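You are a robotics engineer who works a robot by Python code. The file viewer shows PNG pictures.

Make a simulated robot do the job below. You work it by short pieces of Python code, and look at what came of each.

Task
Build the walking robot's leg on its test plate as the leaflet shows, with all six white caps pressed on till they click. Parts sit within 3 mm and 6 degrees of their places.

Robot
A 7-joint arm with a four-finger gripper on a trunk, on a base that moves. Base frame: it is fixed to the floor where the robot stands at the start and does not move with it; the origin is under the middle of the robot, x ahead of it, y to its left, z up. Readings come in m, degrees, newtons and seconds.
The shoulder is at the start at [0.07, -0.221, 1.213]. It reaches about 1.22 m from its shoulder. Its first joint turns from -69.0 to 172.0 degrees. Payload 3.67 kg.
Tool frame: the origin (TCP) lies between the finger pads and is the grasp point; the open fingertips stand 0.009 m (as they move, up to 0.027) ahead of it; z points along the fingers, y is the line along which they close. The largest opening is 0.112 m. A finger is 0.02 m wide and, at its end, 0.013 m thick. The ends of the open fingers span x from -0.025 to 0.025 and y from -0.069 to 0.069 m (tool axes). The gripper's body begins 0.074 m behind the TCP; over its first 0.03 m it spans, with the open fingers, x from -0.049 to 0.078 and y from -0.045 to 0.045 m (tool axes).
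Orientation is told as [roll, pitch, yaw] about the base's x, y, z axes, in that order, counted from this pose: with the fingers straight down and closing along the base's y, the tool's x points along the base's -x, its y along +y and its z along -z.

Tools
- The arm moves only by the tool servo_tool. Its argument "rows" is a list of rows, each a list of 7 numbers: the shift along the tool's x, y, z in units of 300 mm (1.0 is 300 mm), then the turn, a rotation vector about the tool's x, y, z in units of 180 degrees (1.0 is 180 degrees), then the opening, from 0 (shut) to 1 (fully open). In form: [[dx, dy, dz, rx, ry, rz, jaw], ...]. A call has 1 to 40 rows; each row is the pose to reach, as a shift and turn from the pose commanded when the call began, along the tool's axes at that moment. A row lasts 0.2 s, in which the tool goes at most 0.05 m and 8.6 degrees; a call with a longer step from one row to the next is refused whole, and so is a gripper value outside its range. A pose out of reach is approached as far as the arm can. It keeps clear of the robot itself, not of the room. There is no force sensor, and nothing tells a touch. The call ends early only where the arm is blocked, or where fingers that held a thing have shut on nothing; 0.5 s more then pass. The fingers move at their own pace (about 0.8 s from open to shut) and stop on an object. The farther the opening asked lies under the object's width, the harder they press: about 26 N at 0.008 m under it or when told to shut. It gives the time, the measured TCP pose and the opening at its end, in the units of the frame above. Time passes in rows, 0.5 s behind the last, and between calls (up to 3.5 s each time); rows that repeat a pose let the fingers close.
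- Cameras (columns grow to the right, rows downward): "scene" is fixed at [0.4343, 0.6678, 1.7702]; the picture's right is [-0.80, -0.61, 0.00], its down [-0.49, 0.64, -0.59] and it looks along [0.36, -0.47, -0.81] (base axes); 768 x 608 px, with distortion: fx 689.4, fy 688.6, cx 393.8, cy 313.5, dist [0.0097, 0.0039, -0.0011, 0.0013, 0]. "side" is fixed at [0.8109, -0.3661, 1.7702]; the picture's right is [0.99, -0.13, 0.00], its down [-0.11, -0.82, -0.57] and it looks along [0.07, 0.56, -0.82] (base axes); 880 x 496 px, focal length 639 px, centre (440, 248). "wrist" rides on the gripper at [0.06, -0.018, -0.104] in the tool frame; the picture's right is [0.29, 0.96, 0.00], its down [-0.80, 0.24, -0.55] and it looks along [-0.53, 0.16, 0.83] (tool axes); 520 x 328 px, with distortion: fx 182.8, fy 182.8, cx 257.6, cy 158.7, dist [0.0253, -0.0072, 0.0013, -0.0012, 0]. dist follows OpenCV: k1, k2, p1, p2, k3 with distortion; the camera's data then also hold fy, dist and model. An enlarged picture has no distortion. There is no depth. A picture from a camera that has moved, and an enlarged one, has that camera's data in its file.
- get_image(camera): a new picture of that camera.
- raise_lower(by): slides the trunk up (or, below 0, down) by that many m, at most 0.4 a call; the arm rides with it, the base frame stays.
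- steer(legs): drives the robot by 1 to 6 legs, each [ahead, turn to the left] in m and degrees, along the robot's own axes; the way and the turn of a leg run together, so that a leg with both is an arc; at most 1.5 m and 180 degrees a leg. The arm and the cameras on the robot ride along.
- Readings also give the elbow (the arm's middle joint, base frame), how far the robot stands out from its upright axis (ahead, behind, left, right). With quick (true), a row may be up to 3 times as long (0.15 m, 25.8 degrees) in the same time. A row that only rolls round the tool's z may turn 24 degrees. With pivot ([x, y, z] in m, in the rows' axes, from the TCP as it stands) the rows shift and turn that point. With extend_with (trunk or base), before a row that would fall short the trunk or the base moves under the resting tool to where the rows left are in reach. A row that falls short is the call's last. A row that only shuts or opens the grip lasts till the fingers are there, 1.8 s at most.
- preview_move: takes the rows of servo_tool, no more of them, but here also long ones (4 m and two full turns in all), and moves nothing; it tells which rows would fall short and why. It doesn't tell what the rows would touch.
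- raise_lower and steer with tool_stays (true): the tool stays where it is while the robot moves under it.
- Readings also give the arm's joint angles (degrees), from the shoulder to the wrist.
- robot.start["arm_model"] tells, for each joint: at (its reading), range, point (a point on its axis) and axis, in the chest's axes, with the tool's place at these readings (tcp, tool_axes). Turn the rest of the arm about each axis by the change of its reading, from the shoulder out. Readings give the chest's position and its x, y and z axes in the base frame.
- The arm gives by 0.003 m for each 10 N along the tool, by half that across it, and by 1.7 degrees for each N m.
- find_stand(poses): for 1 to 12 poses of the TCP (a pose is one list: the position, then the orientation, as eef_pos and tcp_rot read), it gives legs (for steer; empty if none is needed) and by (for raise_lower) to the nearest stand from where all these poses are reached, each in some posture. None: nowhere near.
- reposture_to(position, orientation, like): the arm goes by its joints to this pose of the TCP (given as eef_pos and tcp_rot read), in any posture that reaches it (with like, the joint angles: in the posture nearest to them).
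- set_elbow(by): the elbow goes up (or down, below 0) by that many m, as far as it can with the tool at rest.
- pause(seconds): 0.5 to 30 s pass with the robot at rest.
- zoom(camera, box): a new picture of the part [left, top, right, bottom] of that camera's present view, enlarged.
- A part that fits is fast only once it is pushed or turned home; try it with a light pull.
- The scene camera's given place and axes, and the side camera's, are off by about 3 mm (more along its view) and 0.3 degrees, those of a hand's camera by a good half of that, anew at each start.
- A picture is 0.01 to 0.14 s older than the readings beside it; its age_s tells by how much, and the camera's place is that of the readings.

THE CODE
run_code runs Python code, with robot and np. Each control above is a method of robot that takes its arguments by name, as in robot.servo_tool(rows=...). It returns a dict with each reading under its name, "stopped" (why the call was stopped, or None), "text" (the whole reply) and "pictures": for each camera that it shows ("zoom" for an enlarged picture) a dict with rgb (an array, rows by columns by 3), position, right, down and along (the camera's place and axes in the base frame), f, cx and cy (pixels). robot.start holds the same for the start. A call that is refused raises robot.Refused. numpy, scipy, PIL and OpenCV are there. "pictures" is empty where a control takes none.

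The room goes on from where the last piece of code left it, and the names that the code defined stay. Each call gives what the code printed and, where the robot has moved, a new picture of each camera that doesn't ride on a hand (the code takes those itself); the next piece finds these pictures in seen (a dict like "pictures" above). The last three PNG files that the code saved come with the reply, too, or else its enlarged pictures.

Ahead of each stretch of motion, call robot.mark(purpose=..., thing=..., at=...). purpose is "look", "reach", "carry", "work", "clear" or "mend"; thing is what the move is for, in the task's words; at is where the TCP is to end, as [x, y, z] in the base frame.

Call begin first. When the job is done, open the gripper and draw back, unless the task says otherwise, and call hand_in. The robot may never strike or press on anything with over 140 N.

Request:
begin()

```text
The code runs in /workdir/runs/start0.
time_s: 0.0
eef_pos: [0.598, 0.085, 1.1183]
tcp_rot: [0.0, 0.1, -0.1]
width: 0.112
joint angles: [152.0, -3.4, 35.1, 111.7, -18.9, -44.7, 46.6]
elbow: [0.3421, -0.1694, 1.656]
trunk travel left (down, up): [-0.661, 0.179]
robot x, y, heading: [0.0004, -0.0024, -0.0]
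stands out: [0.667, 0.28, 0.3, 0.3]
chest position: [-0.001, -0.0003, 1.213]
chest axes: [[1.0, 0.0, -0.0002], [0.0, 1.0, 0.0001], [0.0002, -0.0001, 1.0]]
at 0 s; pictures: scene, side
```

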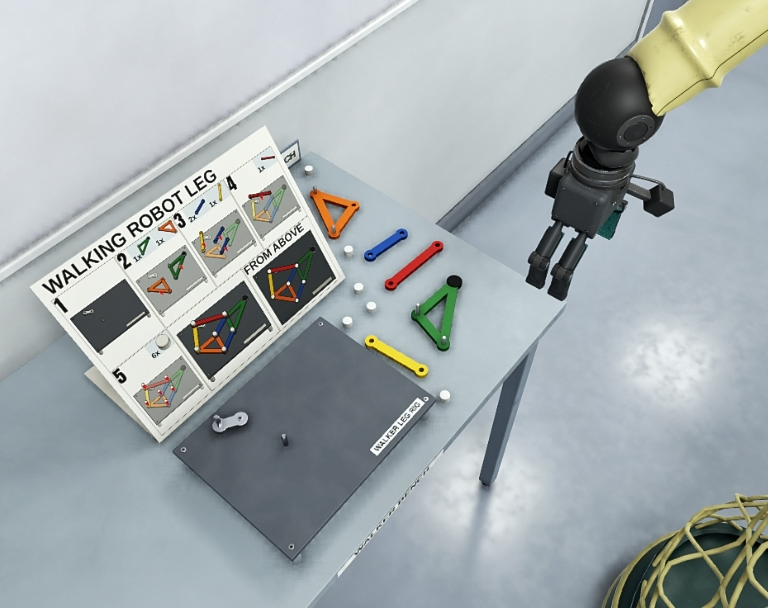

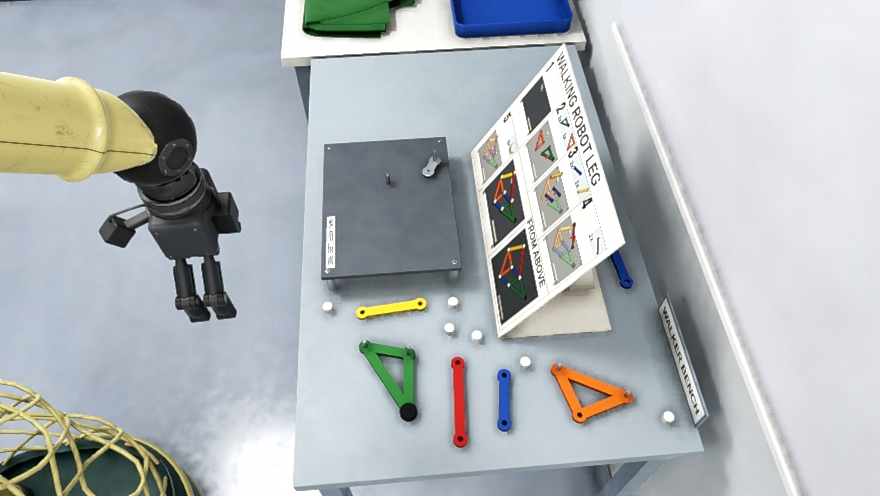

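```python
from PIL import Image
import cv2
print(robot.start.keys())
print(robot.start['arm_model'])
def sv(p,name):
    Image.fromarray(p['rgb']).save(name)
r=robot.zoom(camera='scene',box=[20,120,360,450]); p=r['pictures']['zoom']; print(p['rgb'].shape,{k:v for k,v in p.items() if k!='rgb'}); sv(p,'a.png')
r=robot.zoom(camera='scene',box=[220,215,350,335]); p=r['pictures']['zoom']; sv(p,'b.png')
r=robot.zoom(camera='scene',box=[160,270,290,390]); p=r['pictures']['zoom']; sv(p,'c.png')
print(r['text'])
```

```text
dict_keys(['stopped', 'text', 'time_s', 'eef_pos', 'tcp_rot', 'width', 'joint angles', 'elbow', 'trunk travel left (down, up)', 'robot x, y, heading', 'stands out', 'chest position', 'chest axes', 'pictures', 'arm_model'])
{'at': [152.0, -3.36, 35.06, 111.72, -18.86, -44.69, 46.58], 'range': [[-66.0, 170.0], [-23.0, 147.0], [-147.0, 147.0], [2.0, 144.0], [-164.0, 164.0], [-115.0, 115.0], [-172.0, 172.0]], 'point': [[0.0698, -0.136, 0.0001], [0.0698, -0.2213, 0.0001], [0.1429, -0.2122, 0.1376], [0.3393, -0.1698, 0.4434], [0.439, -0.0816, 0.3586], [0.5968, 0.0852, 0.1266], [0.5969, 0.0852, 0.0716]], 'axis': [[0.0, -1.0, 0.0001], [0.883, -0.0001, -0.4693], [0.4685, 0.0587, 0.8815], [-0.5298, 0.8172, 0.2272], [0.4835, 0.511, -0.7107], [0.7266, -0.687, 0.0003], [0.0004, 0.0, -1.0]], 'slides': [False, False, False, False, False, False, False], 'tcp': [0.5969, 0.0852, -0.0949], 'tool_axes': [[-1.0, -0.0005, -0.0004], [-0.0005, 1.0, 0.0], [0.0004, 0.0, -1.0]]}
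(608, 768, 3) {'position': array([0.4343, 0.6678, 1.7702]), 'right': array([-0.7959, -0.6054,  0.    ]), 'down': array([-0.4889,  0.6427, -0.5898]), 'along': array([ 0.3571, -0.4695, -0.8075]), 'f': 1269.7, 'cx': 729.7, 'cy': 356.1, 'age_s': 0.03}
5.06 times; it has an f, cx and cy of its own
at 0 s; pictures: a.png, b.png, c.png
```

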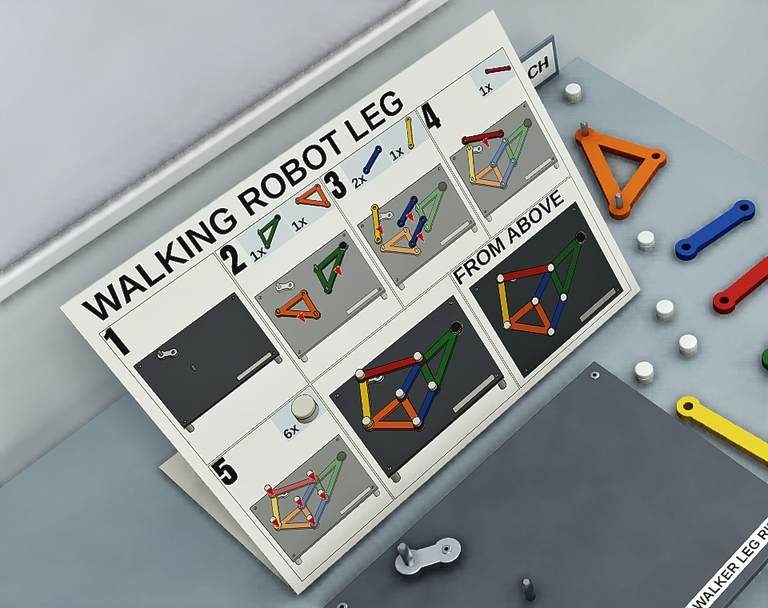

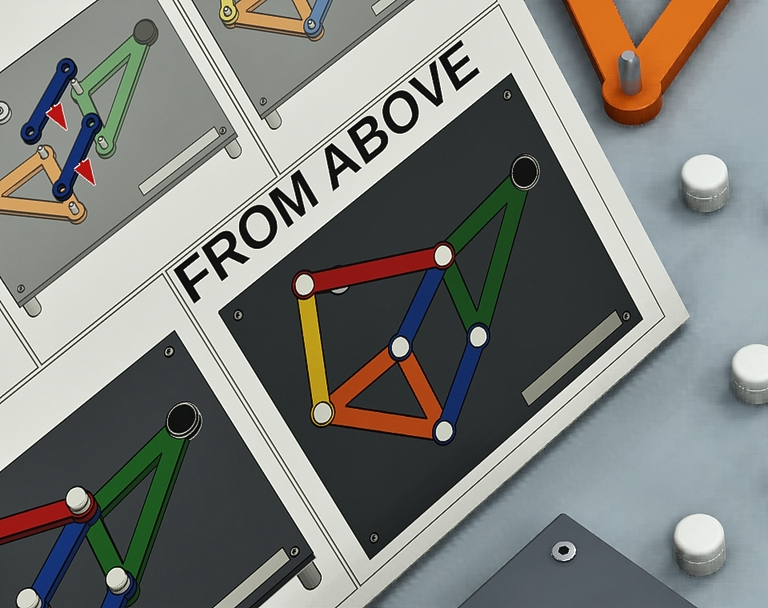

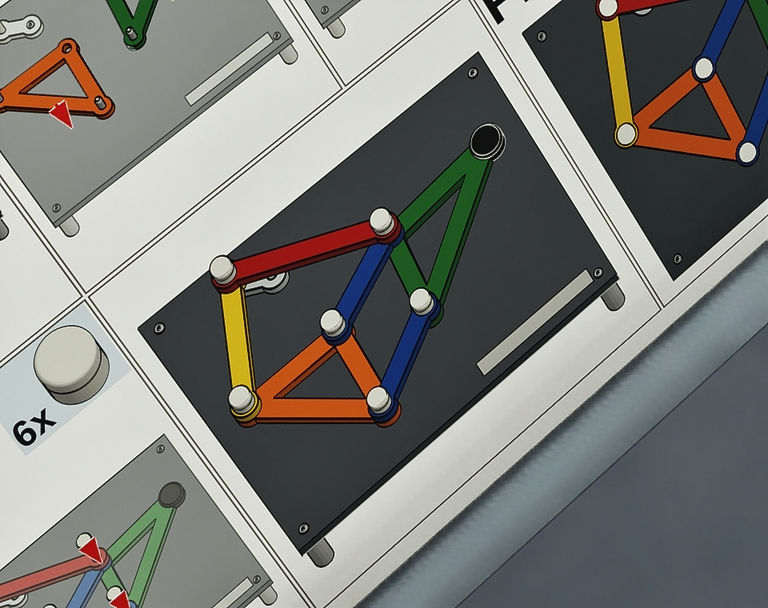

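```python
def Z(cam,box,name=None):
    r=robot.zoom(camera=cam,box=box); p=r['pictures']['zoom']
    if name: sv(p,name)
    return p
Z('scene',[115,210,225,320],'a.png');Z('scene',[165,175,275,285],'b.png');Z('scene',[215,140,325,250],'c.png');
```

```text
at 0 s; pictures: a.png, b.png, c.png
```

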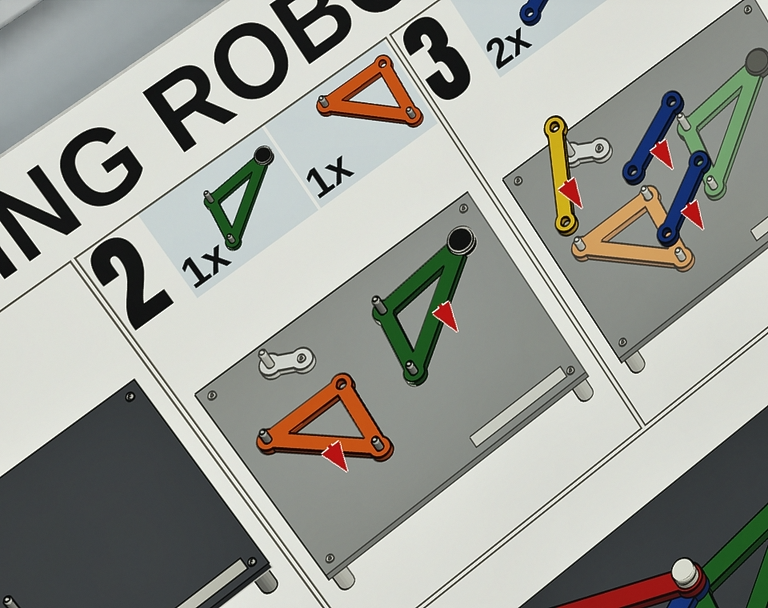

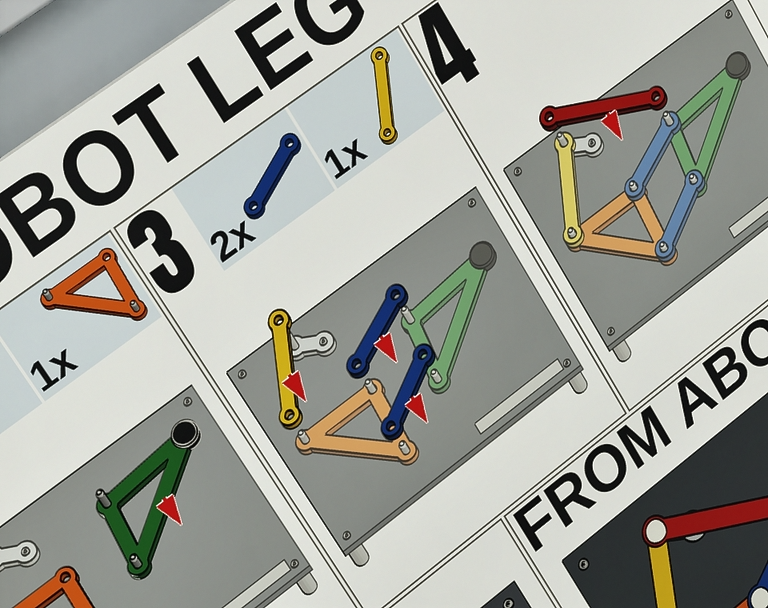

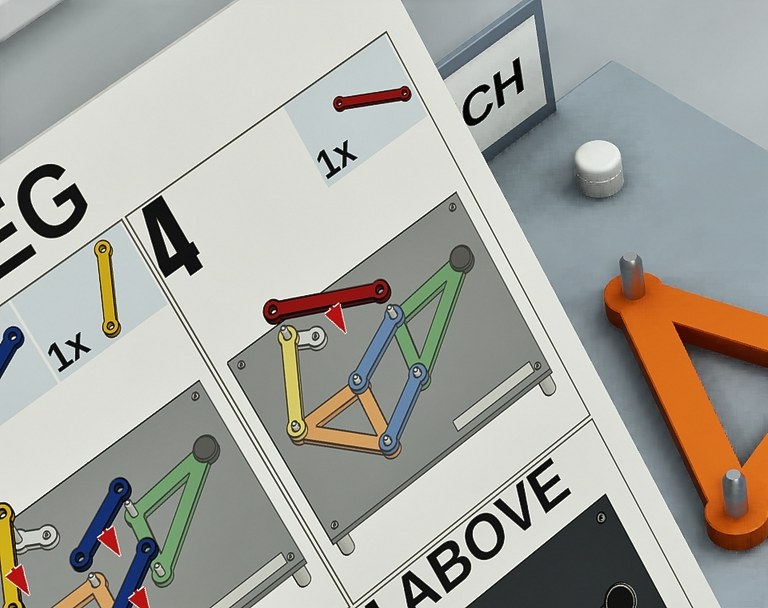

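```python
Z('scene',[55,265,165,375],'a.png');Z('scene',[105,325,215,435],'b.png');Z('side',[300,230,720,470],'c.png');
```

```text
at 0 s; pictures: a.png, b.png, c.png
```

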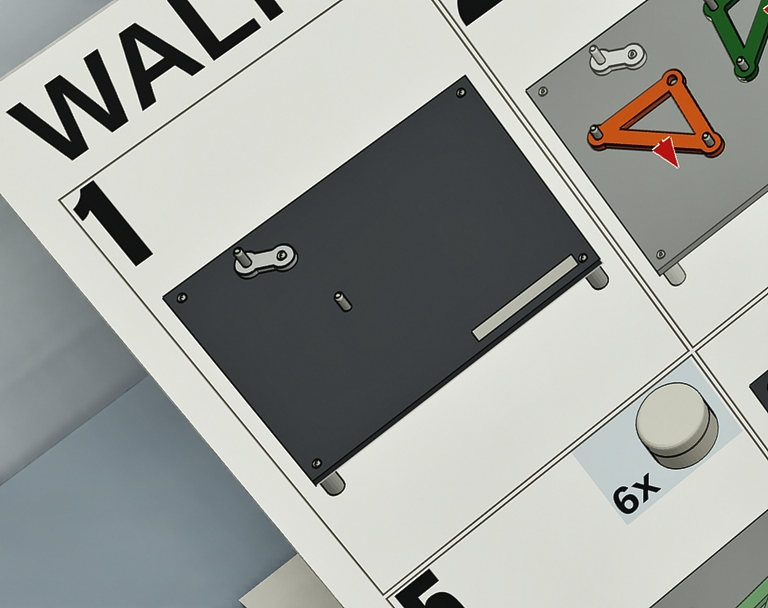

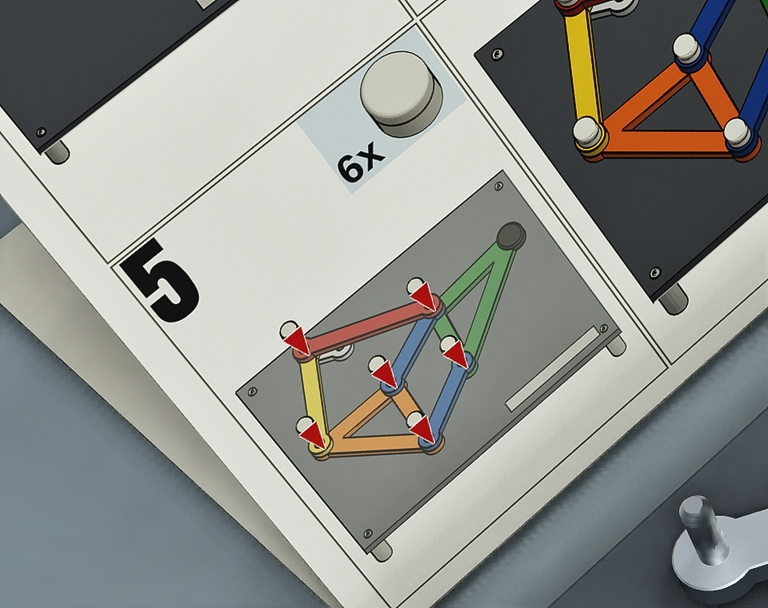

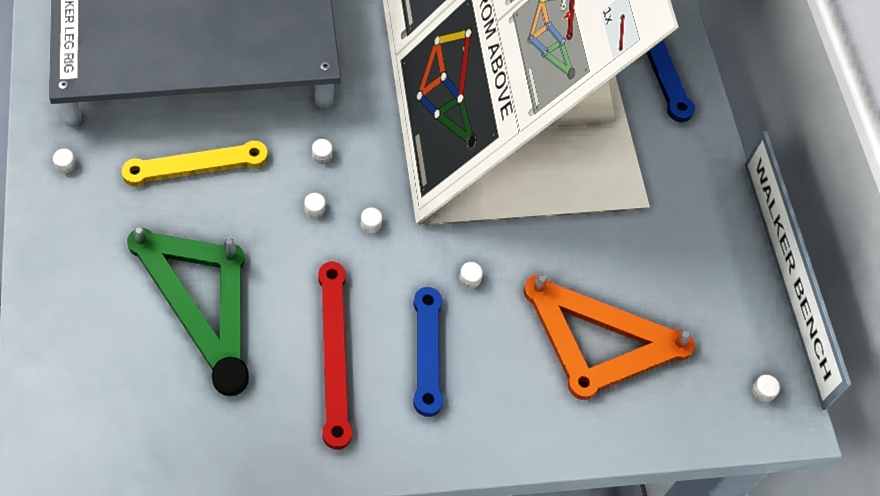

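```python
P={}
P['s_blue2']=Z('side',[560,220,700,340],'a.png');P['s_plate']=Z('side',[310,125,475,300],'b.png');P['c_plate']=Z('scene',[165,305,445,570],'c.png');
for k,p in P.items(): print(k,p['rgb'].shape,p['f'],p['cx'],p['cy'])
```

```text
s_blue2 (496, 880, 3) 2639.9 -345.3 115.7
s_plate (496, 880, 3) 1810.2 574.6 348.6
c_plate (608, 768, 3) 1579.8 587.6 19.4
at 0 s; pictures: a.png, b.png, c.png
```

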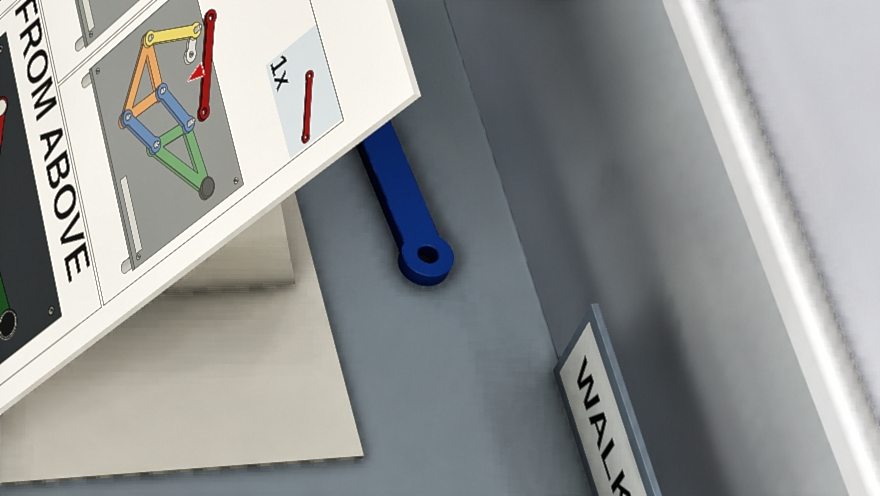

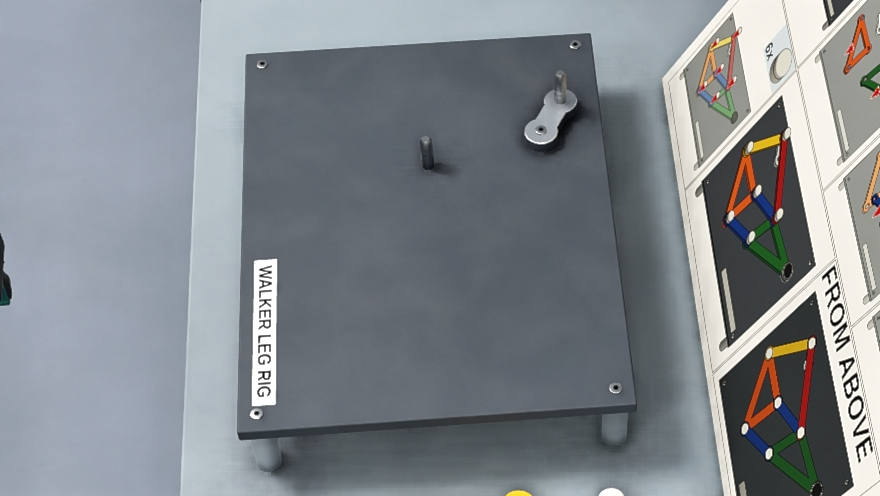

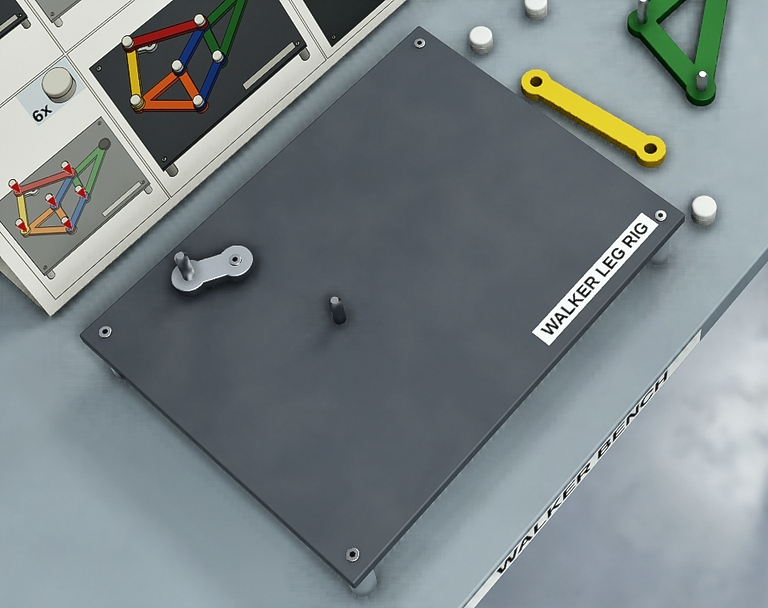

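```python
def Rm(p): return np.array([p['right'],p['down'],p['along']],float)
def ray(p,uv):
    u,v=uv
    if 'dist' in p and p.get('dist') is not None:
        K=np.array([[p['f'],0,p['cx']],[0,p.get('fy',p['f']),p['cy']],[0,0,1]])
        x,y=cv2.undistortPoints(np.array([[[u,v]]],float),K,np.array(p['dist'],float)).ravel()
    else: x,y=(u-p['cx'])/p['f'],(v-p['cy'])/p['f']
    d=Rm(p).T@np.array([x,y,1.]); return np.array(p['position'],float),d/np.linalg.norm(d)
def proj(p,X):
    X=np.atleast_2d(np.array(X,float)); c=(X-np.array(p['position']))@Rm(p).T
    if 'dist' in p and p.get('dist') is not None:
        K=np.array([[p['f'],0,p['cx']],[0,p.get('fy',p['f']),p['cy']],[0,0,1]])
        o=cv2.projectPoints(c,np.zeros(3),np.zeros(3),K,np.array(p['dist'],float))[0].reshape(-1,2)
    else: o=np.c_[p['f']*c[:,0]/c[:,2]+p['cx'],p['f']*c[:,1]/c[:,2]+p['cy']]
    return o.squeeze()
def tri(*obs):
    A=np.zeros((3,3));b=np.zeros(3);R=[]
    for p,uv in obs:
        o,d=ray(p,uv);M=np.eye(3)-np.outer(d,d);A+=M;b+=M@o;R.append((o,M))
    X=np.linalg.solve(A,b); return X,[round(float(np.linalg.norm(M@(X-o)))*1000,2) for o,M in R]
def onz(p,uv,z):
    o,d=ray(p,uv); return o+d*(z-o[2])/d[2]
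np.set_printoptions(precision=4,suppress=True,linewidth=160)
C0=robot.start['pictures']['scene'];S0=robot.start['pictures']['side']
print({k:v for k,v in C0.items() if k!='rgb'});print({k:v for k,v in S0.items() if k!='rgb'})
for n,a,b in [('scrNL',(352,554),(262,64)),('scrFL',(105,331),(575,45)),('scrFR',(419,43),(615,388)),('scrNR',(660,215),(257,413)),('pivtop',(336,300),(425,139)),('crankc',(235,259),(541,130)),('cranktop',(180,257),(560,74))]:
    print(n,*tri((P['c_plate'],a),(P['s_plate'],b)))
for n,a,b in [('cap1',(444,396),(327,306)),('cap2',(347,320),(453,301)),('cap3',(371,305),(449,327)),('cap4',(358,287),(476,335)),('cap5',(349,250),(525,361)),('cap6',(308,169),(668,416)),
 ('y1',(422,371),(361,312)),('y2',(371,340),(421,303)),('r1',(391,284),(458,362)),('r2',(438,246),(460,440)),('b1',(371,256),(504,375)),('b2',(402,234),(504,424)),('ohole',(354,205),(579,415)),('foot',(454,281),(408,411)),
 ('leafTR',(266,126),(625,244)),('leafTL',(30,287),(564,43)),('leafBR',(346,278),(501,337)),('leafBL',(160,441),(471,152)),('tabFR',(310,151),(703,451)),('tabNR',(567,302),(295,487))]:
    print(n,*tri((C0,a),(S0,b)))
w=robot.get_image(camera='wrist')['pictures']['wrist']; sv(w,'a.png'); print({k:v for k,v in w.items() if k!='rgb'})
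```

```text
{'position': array([0.4343, 0.6678, 1.7702]), 'right': array([-0.7959, -0.6054,  0.    ]), 'down': array([-0.4889,  0.6427, -0.5898]), 'along': array([ 0.3571, -0.4695, -0.8075]), 'f': 689.4, 'cx': 393.8, 'cy': 313.5, 'fy': 688.6, 'dist': array([ 0.0097,  0.0039, -0.0011,  0.0013,  0.    ]), 'model': 'radial', 'age_s': 0.03}
{'position': array([ 0.8109, -0.3661,  1.7702]), 'right': array([ 0.9914, -0.1311,  0.    ]), 'down': array([-0.1078, -0.8153, -0.5689]), 'along': array([ 0.0746,  0.564 , -0.8224]), 'f': 638.7, 'cx': 440.0, 'cy': 248.0, 'age_s': 0.014}
scrNL [0.7132 0.5214 0.8609] [1.29, 1.29]
scrFL [0.9287 0.512  0.8604] [1.66, 1.66]
scrFR [0.916  0.227  0.8609] [2.45, 2.45]
scrNR [0.7011 0.2363 0.8615] [1.63, 1.63]
pivtop [0.8179 0.4166 0.8861] [1.11, 1.11]
crankc [0.8951 0.4295 0.8695] [1.63, 1.63]
cranktop [0.9111 0.4555 0.8932] [1.51, 1.51]
cap1 [0.6927 0.1938 0.8182] [2.48, 2.48]
cap2 [0.9067 0.1741 0.8206] [2.27, 2.27]
cap3 [0.8932 0.1252 0.8218] [2.59, 2.59]
cap4 [0.9364 0.1064 0.8191] [3.36, 3.36]
cap5 [1.0058 0.0494 0.8188] [1.75, 1.75]
cap6 [ 1.2067 -0.0679  0.8187] [4.03, 4.03]
y1 [0.7488 0.1761 0.8151] [1.89, 1.89]
y2 [0.8516 0.1794 0.8163] [1.6, 1.6]
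r1 [0.8984 0.0635 0.8148] [1.5, 1.5]
r2 [ 0.8837 -0.0619  0.8132] [2.43, 2.43]
b1 [0.9684 0.0324 0.8129] [1.47, 1.47]
b2 [ 0.9546 -0.0459  0.8127] [2.81, 2.81]
ohole [ 1.0717 -0.0479  0.8158] [3.29, 3.29]
foot [ 0.811  -0.0081  0.8177] [2.89, 2.89]
leafTR [1.1237 0.0907 1.0678] [1.86, 1.86]
leafTL [1.1425 0.5116 1.0695] [1.2, 1.2]
leafBR [0.9746 0.0994 0.8112] [0.39, 0.39]
leafBL [0.992  0.5164 0.815 ] [1.15, 1.15]
tabFR [ 1.2486 -0.1222  0.8051] [5.96, 5.96]
tabNR [ 0.6338 -0.0968  0.8055] [0.78, 0.78]
{'position': array([0.5373, 0.0666, 1.2222]), 'right': array([-0.2871,  0.9579,  0.0013]), 'down': array([0.7982, 0.2385, 0.5533]), 'along': array([ 0.5297,  0.1599, -0.833 ]), 'f': 182.8, 'cx': 257.6, 'cy': 158.7, 'fy': 182.8, 'dist': array([ 0.0253, -0.0072,  0.0013, -0.0012,  0.    ]), 'model': 'radial', 'age_s': 0.045}
at 0 s; pictures: a.png
```

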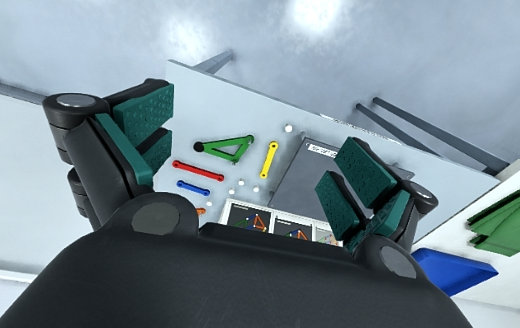

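```python
P['c_grip']=Z('scene',[500,190,640,310],'a.png');P['s_grip']=Z('side',[130,235,280,330],'b.png');P['w_0']=Z('wrist',[40,40,460,300],'c.png');
print(P['w_0']['rgb'].shape)
tcp=np.array(robot.start['eef_pos']); print(proj(P['c_grip'],tcp),proj(P['s_grip'],tcp),proj(P['w_0'],tcp))
```

```text
(327, 520, 3)
[398.949  339.8128] [503.7629 179.9688] [268.3202 141.2721]
at 0 s; pictures: a.png, b.png, c.png
```

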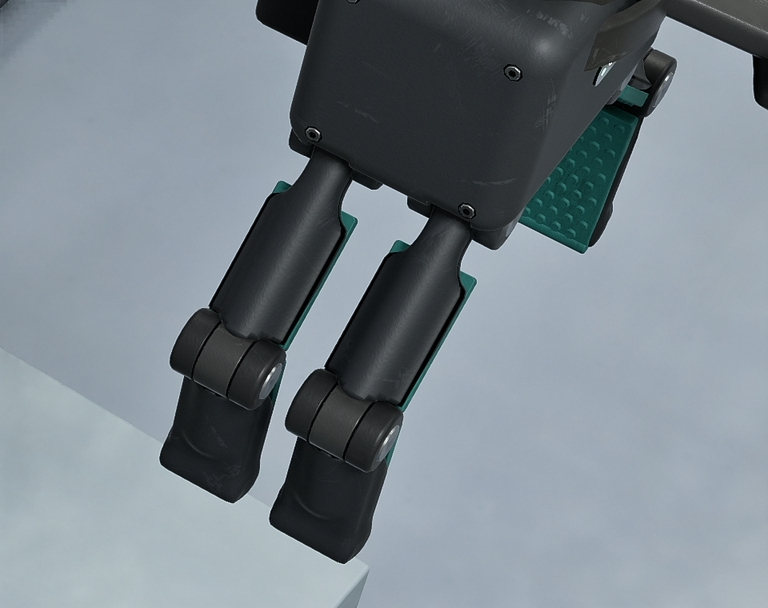

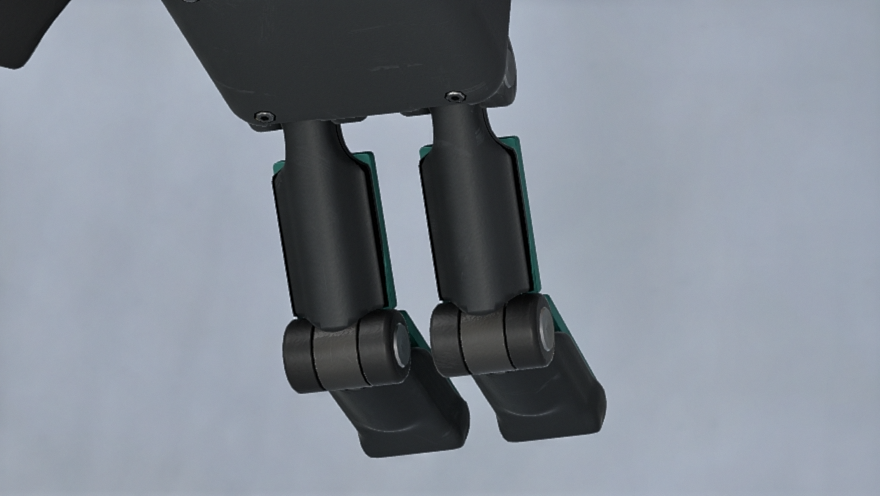

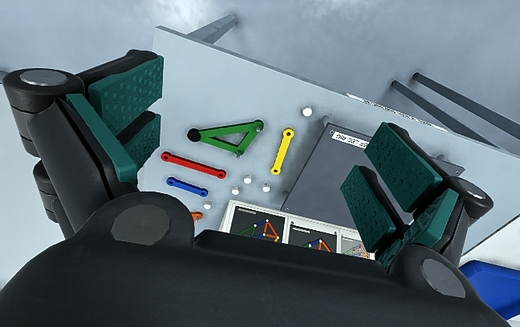

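```python
def ZA(cam,X,k=6,name=None,base=None):
    b=base or {'scene':C0,'side':S0}[cam]
    H,W=b['rgb'].shape[:2]
    u,v=proj(b,X); w,h=W/k/2,H/k/2
    u=min(max(u,w),W-w); v=min(max(v,h),H-h)
    return Z(cam,[float(u-w),float(v-h),float(u+w),float(v+h)],name)
P['c_crank']=ZA('scene',[0.865,0.43,0.87],6,'a.png');P['s_crank']=ZA('side',[0.865,0.43,0.87],6,'b.png');P['c_green']=ZA('scene',[0.79,0.06,0.815],6,'c.png')
```

```text
at 0 s; pictures: a.png, b.png, c.png
```

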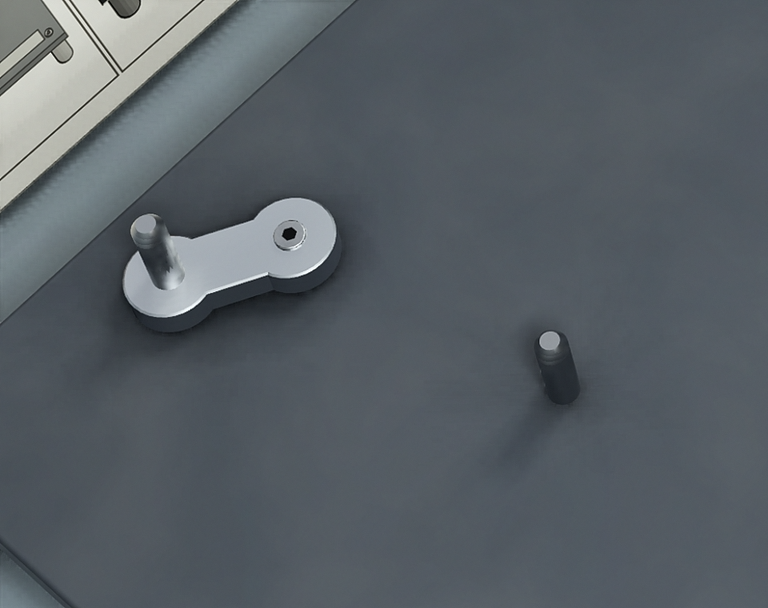

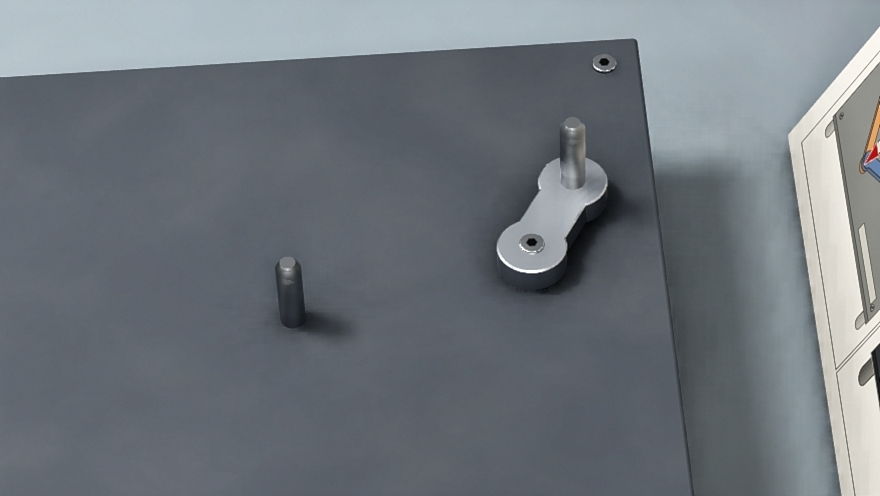

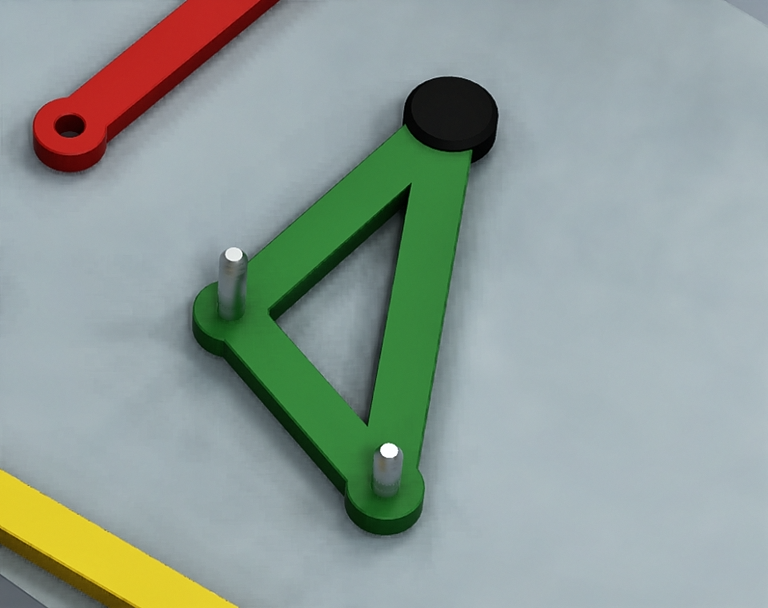

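```python
P['s_green']=ZA('side',[0.79,0.045,0.815],5.2,'a.png');P['s_or']=ZA('side',[1.095,-0.012,0.815],6,'b.png');P['c_or']=ZA('scene',[1.11,-0.012,0.815],6,'c.png')
```

```text
at 0 s; pictures: a.png, b.png, c.png
```

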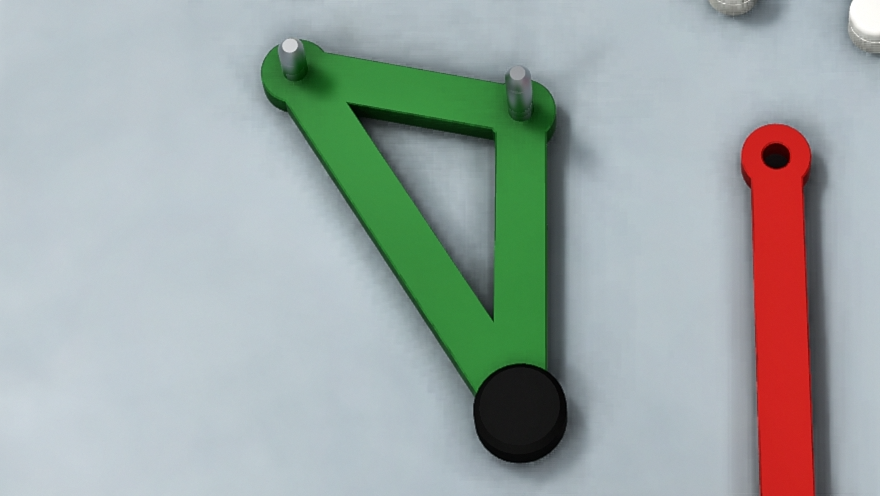

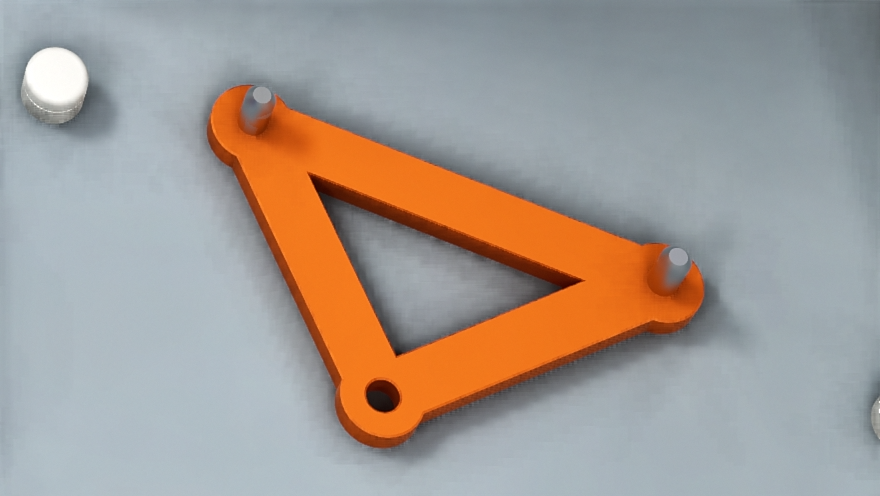

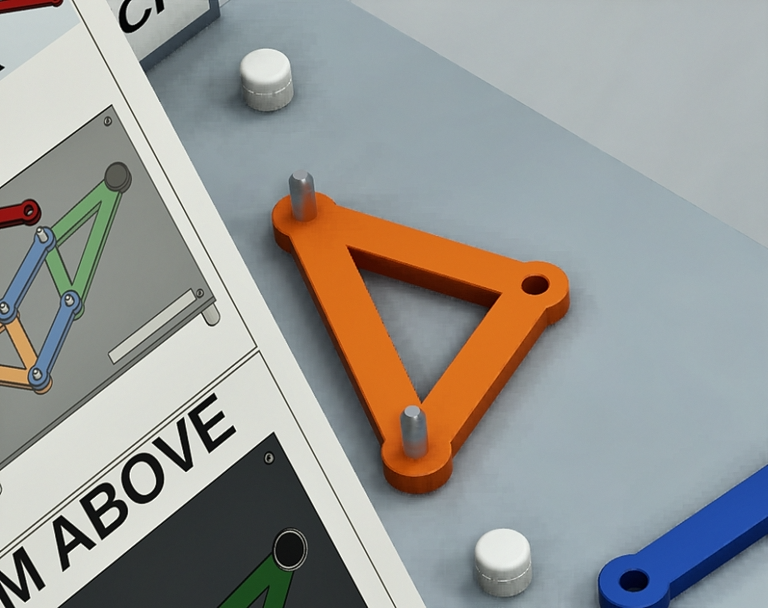

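```python
P['c_rb']=ZA('scene',[0.92,0.0,0.815],6,'a.png');P['s_rb']=ZA('side',[0.92,0.0,0.815],5,'b.png');P['c_y']=ZA('scene',[0.82,0.165,0.815],5,'c.png')
```

```text
at 0 s; pictures: a.png, b.png, c.png
```

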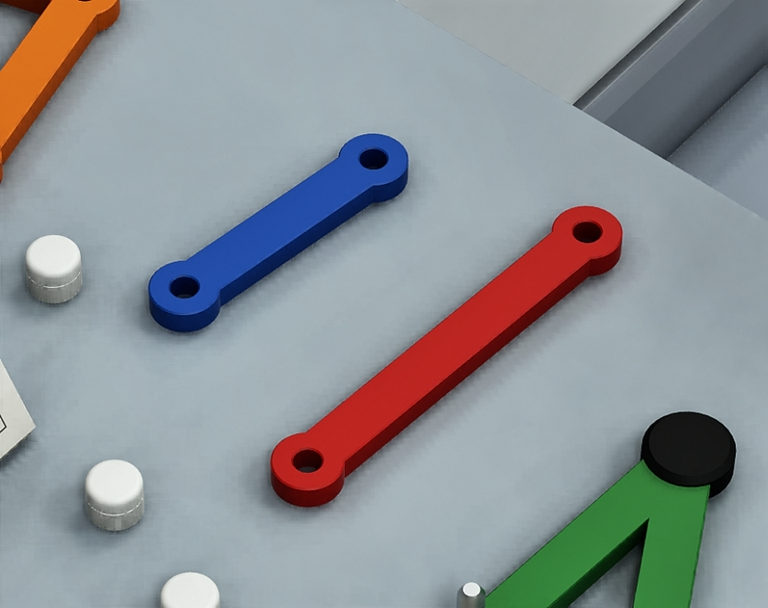

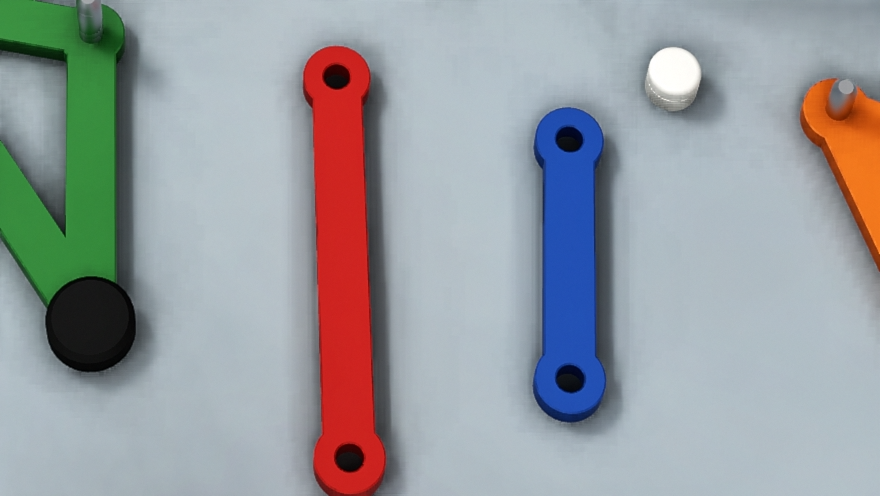

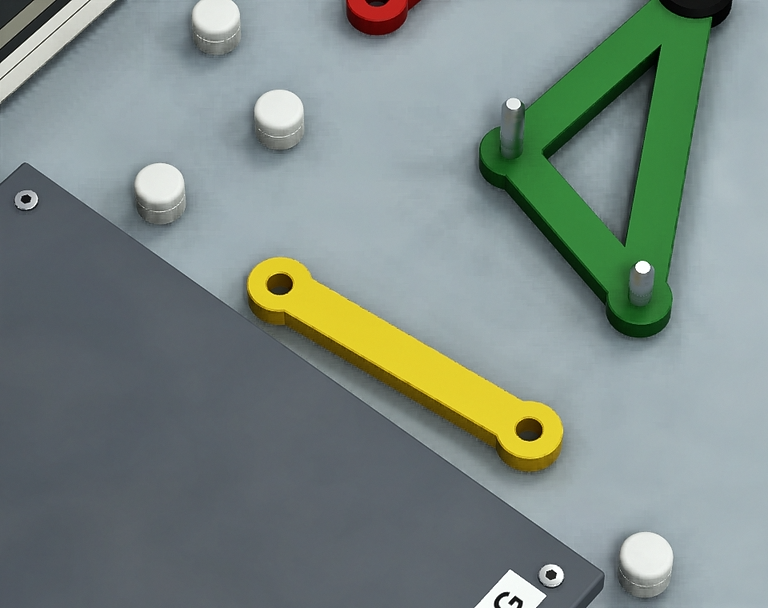

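```python
P['s_y']=ZA('side',[0.80,0.185,0.815],6,'a.png');P['s_caps']=ZA('side',[0.93,0.125,0.815],6,'b.png');P['c_caps']=ZA('scene',[0.93,0.135,0.815],6,'c.png')
```

```text
at 0 s; pictures: a.png, b.png, c.png
```

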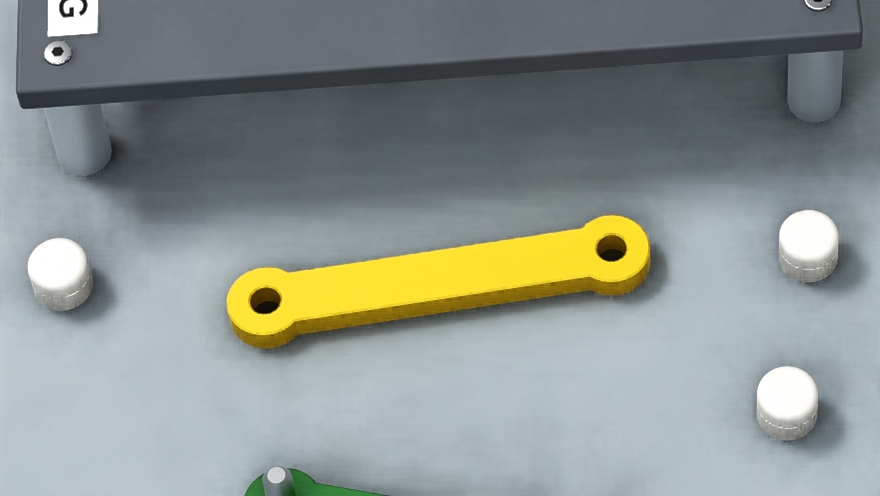

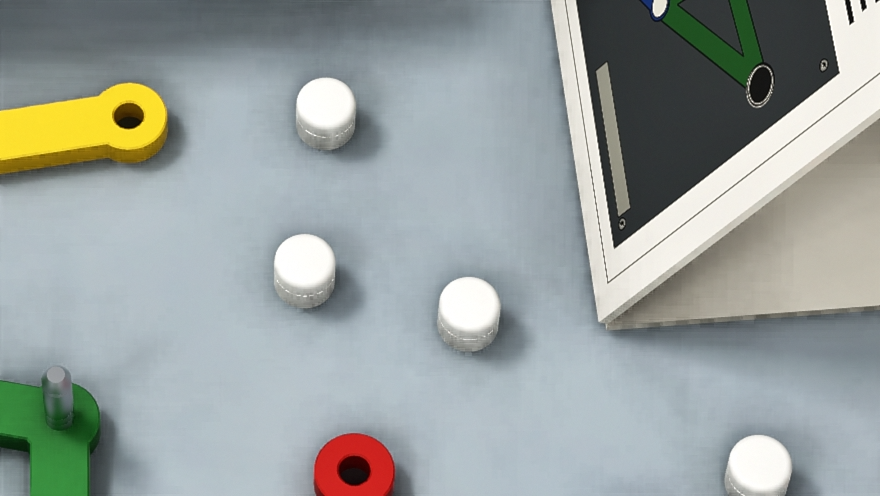

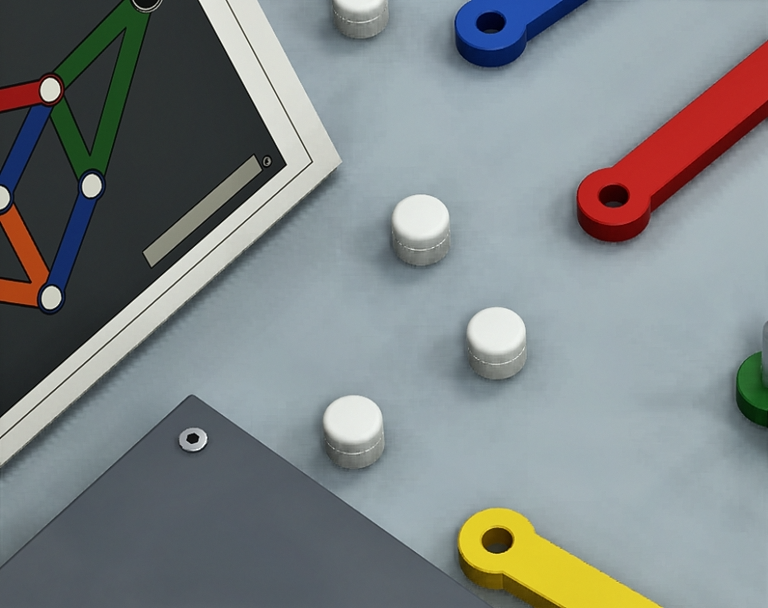

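```python
from scipy import ndimage as ndi
from scipy.optimize import least_squares
from scipy.spatial.transform import Rotation as Rot
def fitc(p,uv,z,r,win=4,fixr=False,arc=None,it=3,sign=0):
    img=ndi.gaussian_filter(p['rgb'].astype(float),(0.7,0.7,0))
    c=onz(p,uv,z); th=np.linspace(0,2*np.pi,72,endpoint=False)
    for k in range(it):
        pts=proj(p,c+r*np.c_[np.cos(th),np.sin(th),0*th]); pc=proj(p,c)
        t=np.roll(pts,-1,0)-np.roll(pts,1,0); n=np.c_[t[:,1],-t[:,0]]; n/=np.linalg.norm(n,axis=1)[:,None]
        n*=np.sign(((pts-pc)*n).sum(1))[:,None]
        w=win if k==0 else max(2,win/2)
        s=np.arange(-w,w+.01,0.1); E=[]
        for q,nn in zip(pts,n):
            if arc is not None:
                a=np.degrees(np.arctan2(-nn[1],nn[0]))
                if (a-arc[0])%360>(arc[1]-arc[0])%360: continue
            L=q+s[:,None]*nn
            a=np.stack([ndi.map_coordinates(img[...,j],[L[:,1]+.5*nn[1],L[:,0]+.5*nn[0]],order=1,mode='nearest')-ndi.map_coordinates(img[...,j],[L[:,1]-.5*nn[1],L[:,0]-.5*nn[0]],order=1,mode='nearest') for j in range(3)],1)
            g=np.linalg.norm(a,axis=1) if sign==0 else sign*a.sum(1)
            i=g.argmax(); E.append(onz(p,L[i],z)[:2])
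        E=np.array(E)
        f=lambda x:(np.linalg.norm(E-x[:2],axis=1)-(r if fixr else x[2]))*1000
        o=least_squares(f,[c[0],c[1],r],loss='cauchy',f_scale=0.1,x_scale=1e-3)
        c=np.array([o.x[0],o.x[1],z]); r=r if fixr else o.x[2]
    return proj(p,c),r,float(np.median(np.abs(o.fun)))
def tile(items,name,hw=32,k=4,cols=6):
    T=[]
    for p,uv,z,r,lab in items:
        M=np.array([[k,0,-(uv[0]-hw)*k],[0,k,-(uv[1]-hw)*k]],float)
        t=cv2.warpAffine(p['rgb'],M,(2*hw*k,2*hw*k),flags=cv2.INTER_CUBIC)
        th=np.linspace(0,2*np.pi,24,endpoint=False);c=onz(p,uv,z)
        for q in list(proj(p,c+r*np.c_[np.cos(th),np.sin(th),0*th]))+[uv]:
            cv2.circle(t,tuple(int(round(x)) for x in M@np.r_[q,1]),1,(255,0,255),-1)
        cv2.putText(t,lab,(2,12),0,0.45,(0,255,255),1);T.append(t)
    while len(T)%cols: T.append(T[0]*0)
    Image.fromarray(np.vstack([np.hstack(T[i:i+cols]) for i in range(0,len(T),cols)])).save(name)
for n,X in dict(NL=[0.7132,0.5214,0.861],FL=[0.9287,0.512,0.861],FR=[0.916,0.227,0.861],NR=[0.7011,0.2363,0.861]).items():
    P['c_'+n]=ZA('scene',X);P['s_'+n]=ZA('side',X)
def conv(a,uv,b,z=0.86): return proj(b,onz(a,uv,z))
F={ # name: z, r, [(pic,uv)]
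'piv':(0.886,0.0025,[('c_crank',(549,341)),('s_crank',(288,263))]),
'crk':(0.894,0.0025,[('c_crank',(145,224)),('s_crank',(572,123))]),
'crkc':(0.870,0.0018,[('c_crank',(289,234)),('s_crank',(532,242))]),
'gT':(0.838,0.0025,[('c_green',(233,254)),('s_green',(518,73))]),
'gS':(0.830,0.0025,[('c_green',(389,451)),('s_green',(290,45))]),
'oA':(0.830,0.0025,[('c_or',(412,412)),('s_or',(262,95))]),
'oB':(0.830,0.0025,[('c_or',(300,176)),('s_or',(679,257))]),
'oH':(0.814,0.0045,[('c_or',(535,285)),('s_or',(383,396))]),
'r1':(0.814,0.0045,[('c_rb',(307,461)),('s_rb',(336,76))]),
'r2':(0.814,0.0045,[('c_rb',(587,232)),('s_rb',(349,457))]),
'b1':(0.814,0.0045,[('c_rb',(184,287)),('s_rb',(569,139))]),
'b2':(0.814,0.0045,[('c_rb',(373,158)),('s_rb',(570,378))]),
'y1':(0.814,0.0045,[('c_y',(529,429)),('s_y',(265,300))]),
'y2':(0.814,0.0045,[('c_y',(280,284)),('s_y',(611,247))]),
}
for n,a,b in [('NL',(352,554),(262,64)),('FL',(105,331),(575,45)),('FR',(419,43),(615,388)),('NR',(660,215),(257,413))]:
    F['scr'+n]=(0.861,0.0018,[('c_'+n,conv(P['c_plate'],a,P['c_'+n])),('s_'+n,conv(P['s_plate'],b,P['s_'+n]))])
OBS={};items=[]
for n,(z,r,L) in F.items():
    OBS[n]=[]
    for k,uv in L:
        q,rr,e=fitc(P[k],uv,z,r,win=3 if r!=0.0025 else 2.0,sign=(1 if r!=0.0025 else 0))
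        OBS[n].append((k,q)); items.append((P[k],q,z,rr,n+' '+k[0])); print(n,k,q.round(1),round(rr*1000,2),round(e,2))
tile(items,'a.png',hw=22,k=4,cols=6)
```

```text
piv c_crank [549.3 340. ] 2.42 0.05
piv s_crank [287. 262.] 2.37 0.09
crk c_crank [145.1 222.9] 2.52 0.12
crk s_crank [572. 122.] 2.4 0.07
crkc c_crank [289.  233.1] 1.66 0.04
crkc s_crank [531.4 241.8] 1.56 0.05
gT c_green [233.4 253.6] 2.42 0.06
gT s_green [517.1  72.7] 2.36 0.06
gS c_green [388.8 449.8] 2.45 0.04
gS s_green [289.6  45.2] 2.43 0.06
oA c_or [411.9 410.5] 2.4 0.08
oA s_or [261.8  94.5] 2.39 0.04
oB c_or [299.9 174. ] 2.4 0.09
oB s_or [678.1 256.3] 2.42 0.04
oH c_or [534.8 284.6] 4.4 0.07
oH s_or [382.4 395.6] 4.33 0.05
r1 c_rb [307.4 460.6] 4.4 0.07
r1 s_rb [336.2  76.4] 4.4 0.06
r2 c_rb [586.8 231.7] 4.41 0.07
r2 s_rb [348.6 457.2] 4.5 0.07
b1 c_rb [184.  286.9] 4.41 0.08
b1 s_rb [569. 139.] 4.39 0.05
b2 c_rb [373.1 158.6] 4.42 0.07
b2 s_rb [569.7 378.5] 4.42 0.06
y1 c_y [528.8 429.1] 4.36 0.06
y1 s_y [264.9 300.5] 4.31 0.05
y2 c_y [279.4 283.7] 4.35 0.06
y2 s_y [611.2 247.9] 4.33 0.07
scrNL c_NL [379.3 302.5] 1.65 0.05
scrNL s_NL [436.8 248.4] 1.59 0.07
scrFL c_FL [377.6 303.4] 1.66 0.05
scrFL s_FL [435.8 250. ] 1.58 0.05
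scrFR c_FR [376.6 299.8] 1.66 0.05
scrFR s_FR [434.  251.5] 1.61 0.05
scrNR c_NR [378.8 300.6] 1.63 0.05
scrNR s_NR [433.2 249.7] 1.58 0.07
at 0 s; pictures: a.png
```

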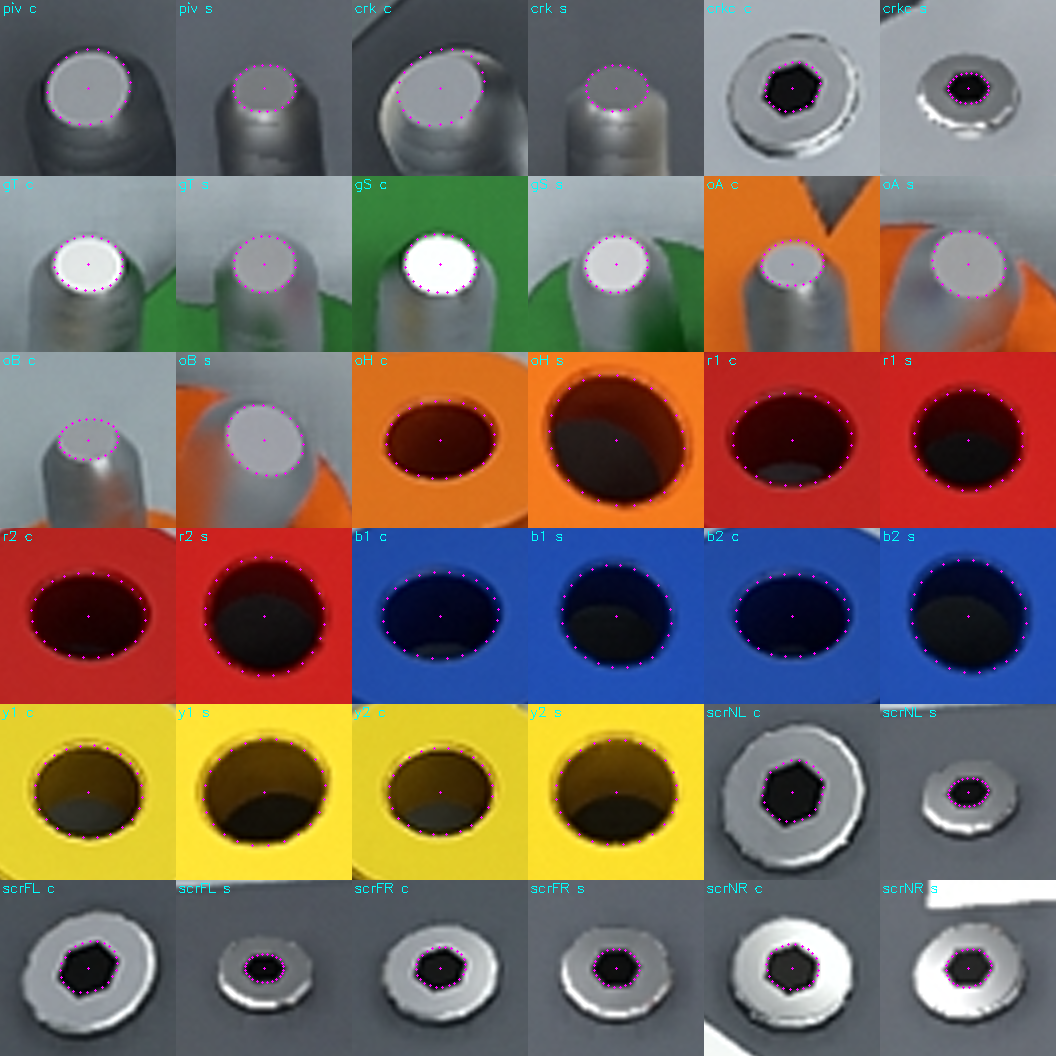

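```python
X0={n:tri(*[(P[k],q) for k,q in o])[0] for n,o in OBS.items()}
W0=w
items=[];WO={}
for n in ['gT','gS','r1','r2','b1','b2','y1','y2','scrNR','scrFR','oA']:
    k='w0_'+n;P[k]=ZA('wrist',X0[n],6,base=W0)
    items.append((P[k],proj(P[k],X0[n]),X0[n][2],F[n][1],n))
tile(items,'a.png',hw=32,k=4,cols=4)
sv(P['w0_gT'],'b.png');print({k:v for k,v in P['w0_gT'].items() if k!='rgb'})
for it in items: print(it[4],it[1])
```

```text
{'position': array([0.5373, 0.0666, 1.2222]), 'right': array([-0.2871,  0.9579,  0.0013]), 'down': array([0.7982, 0.2385, 0.5533]), 'along': array([ 0.5297,  0.1599, -0.833 ]), 'f': 1094.6, 'cx': 402.0, 'cy': 113.3, 'age_s': 0.045}
gT [259.075  163.6452]
gS [259.4102 163.3873]
r1 [259.2189 163.7394]
r2 [258.0324 163.2136]
b1 [258.5863 163.5939]
b2 [258.4306 163.465 ]
y1 [260.0901 163.549 ]
y2 [260.0487 163.944 ]
scrNR [260.8815 163.9036]
scrFR [259.9749 164.197 ]
oA [258.957  163.7168]
at 0 s; pictures: a.png, b.png
```

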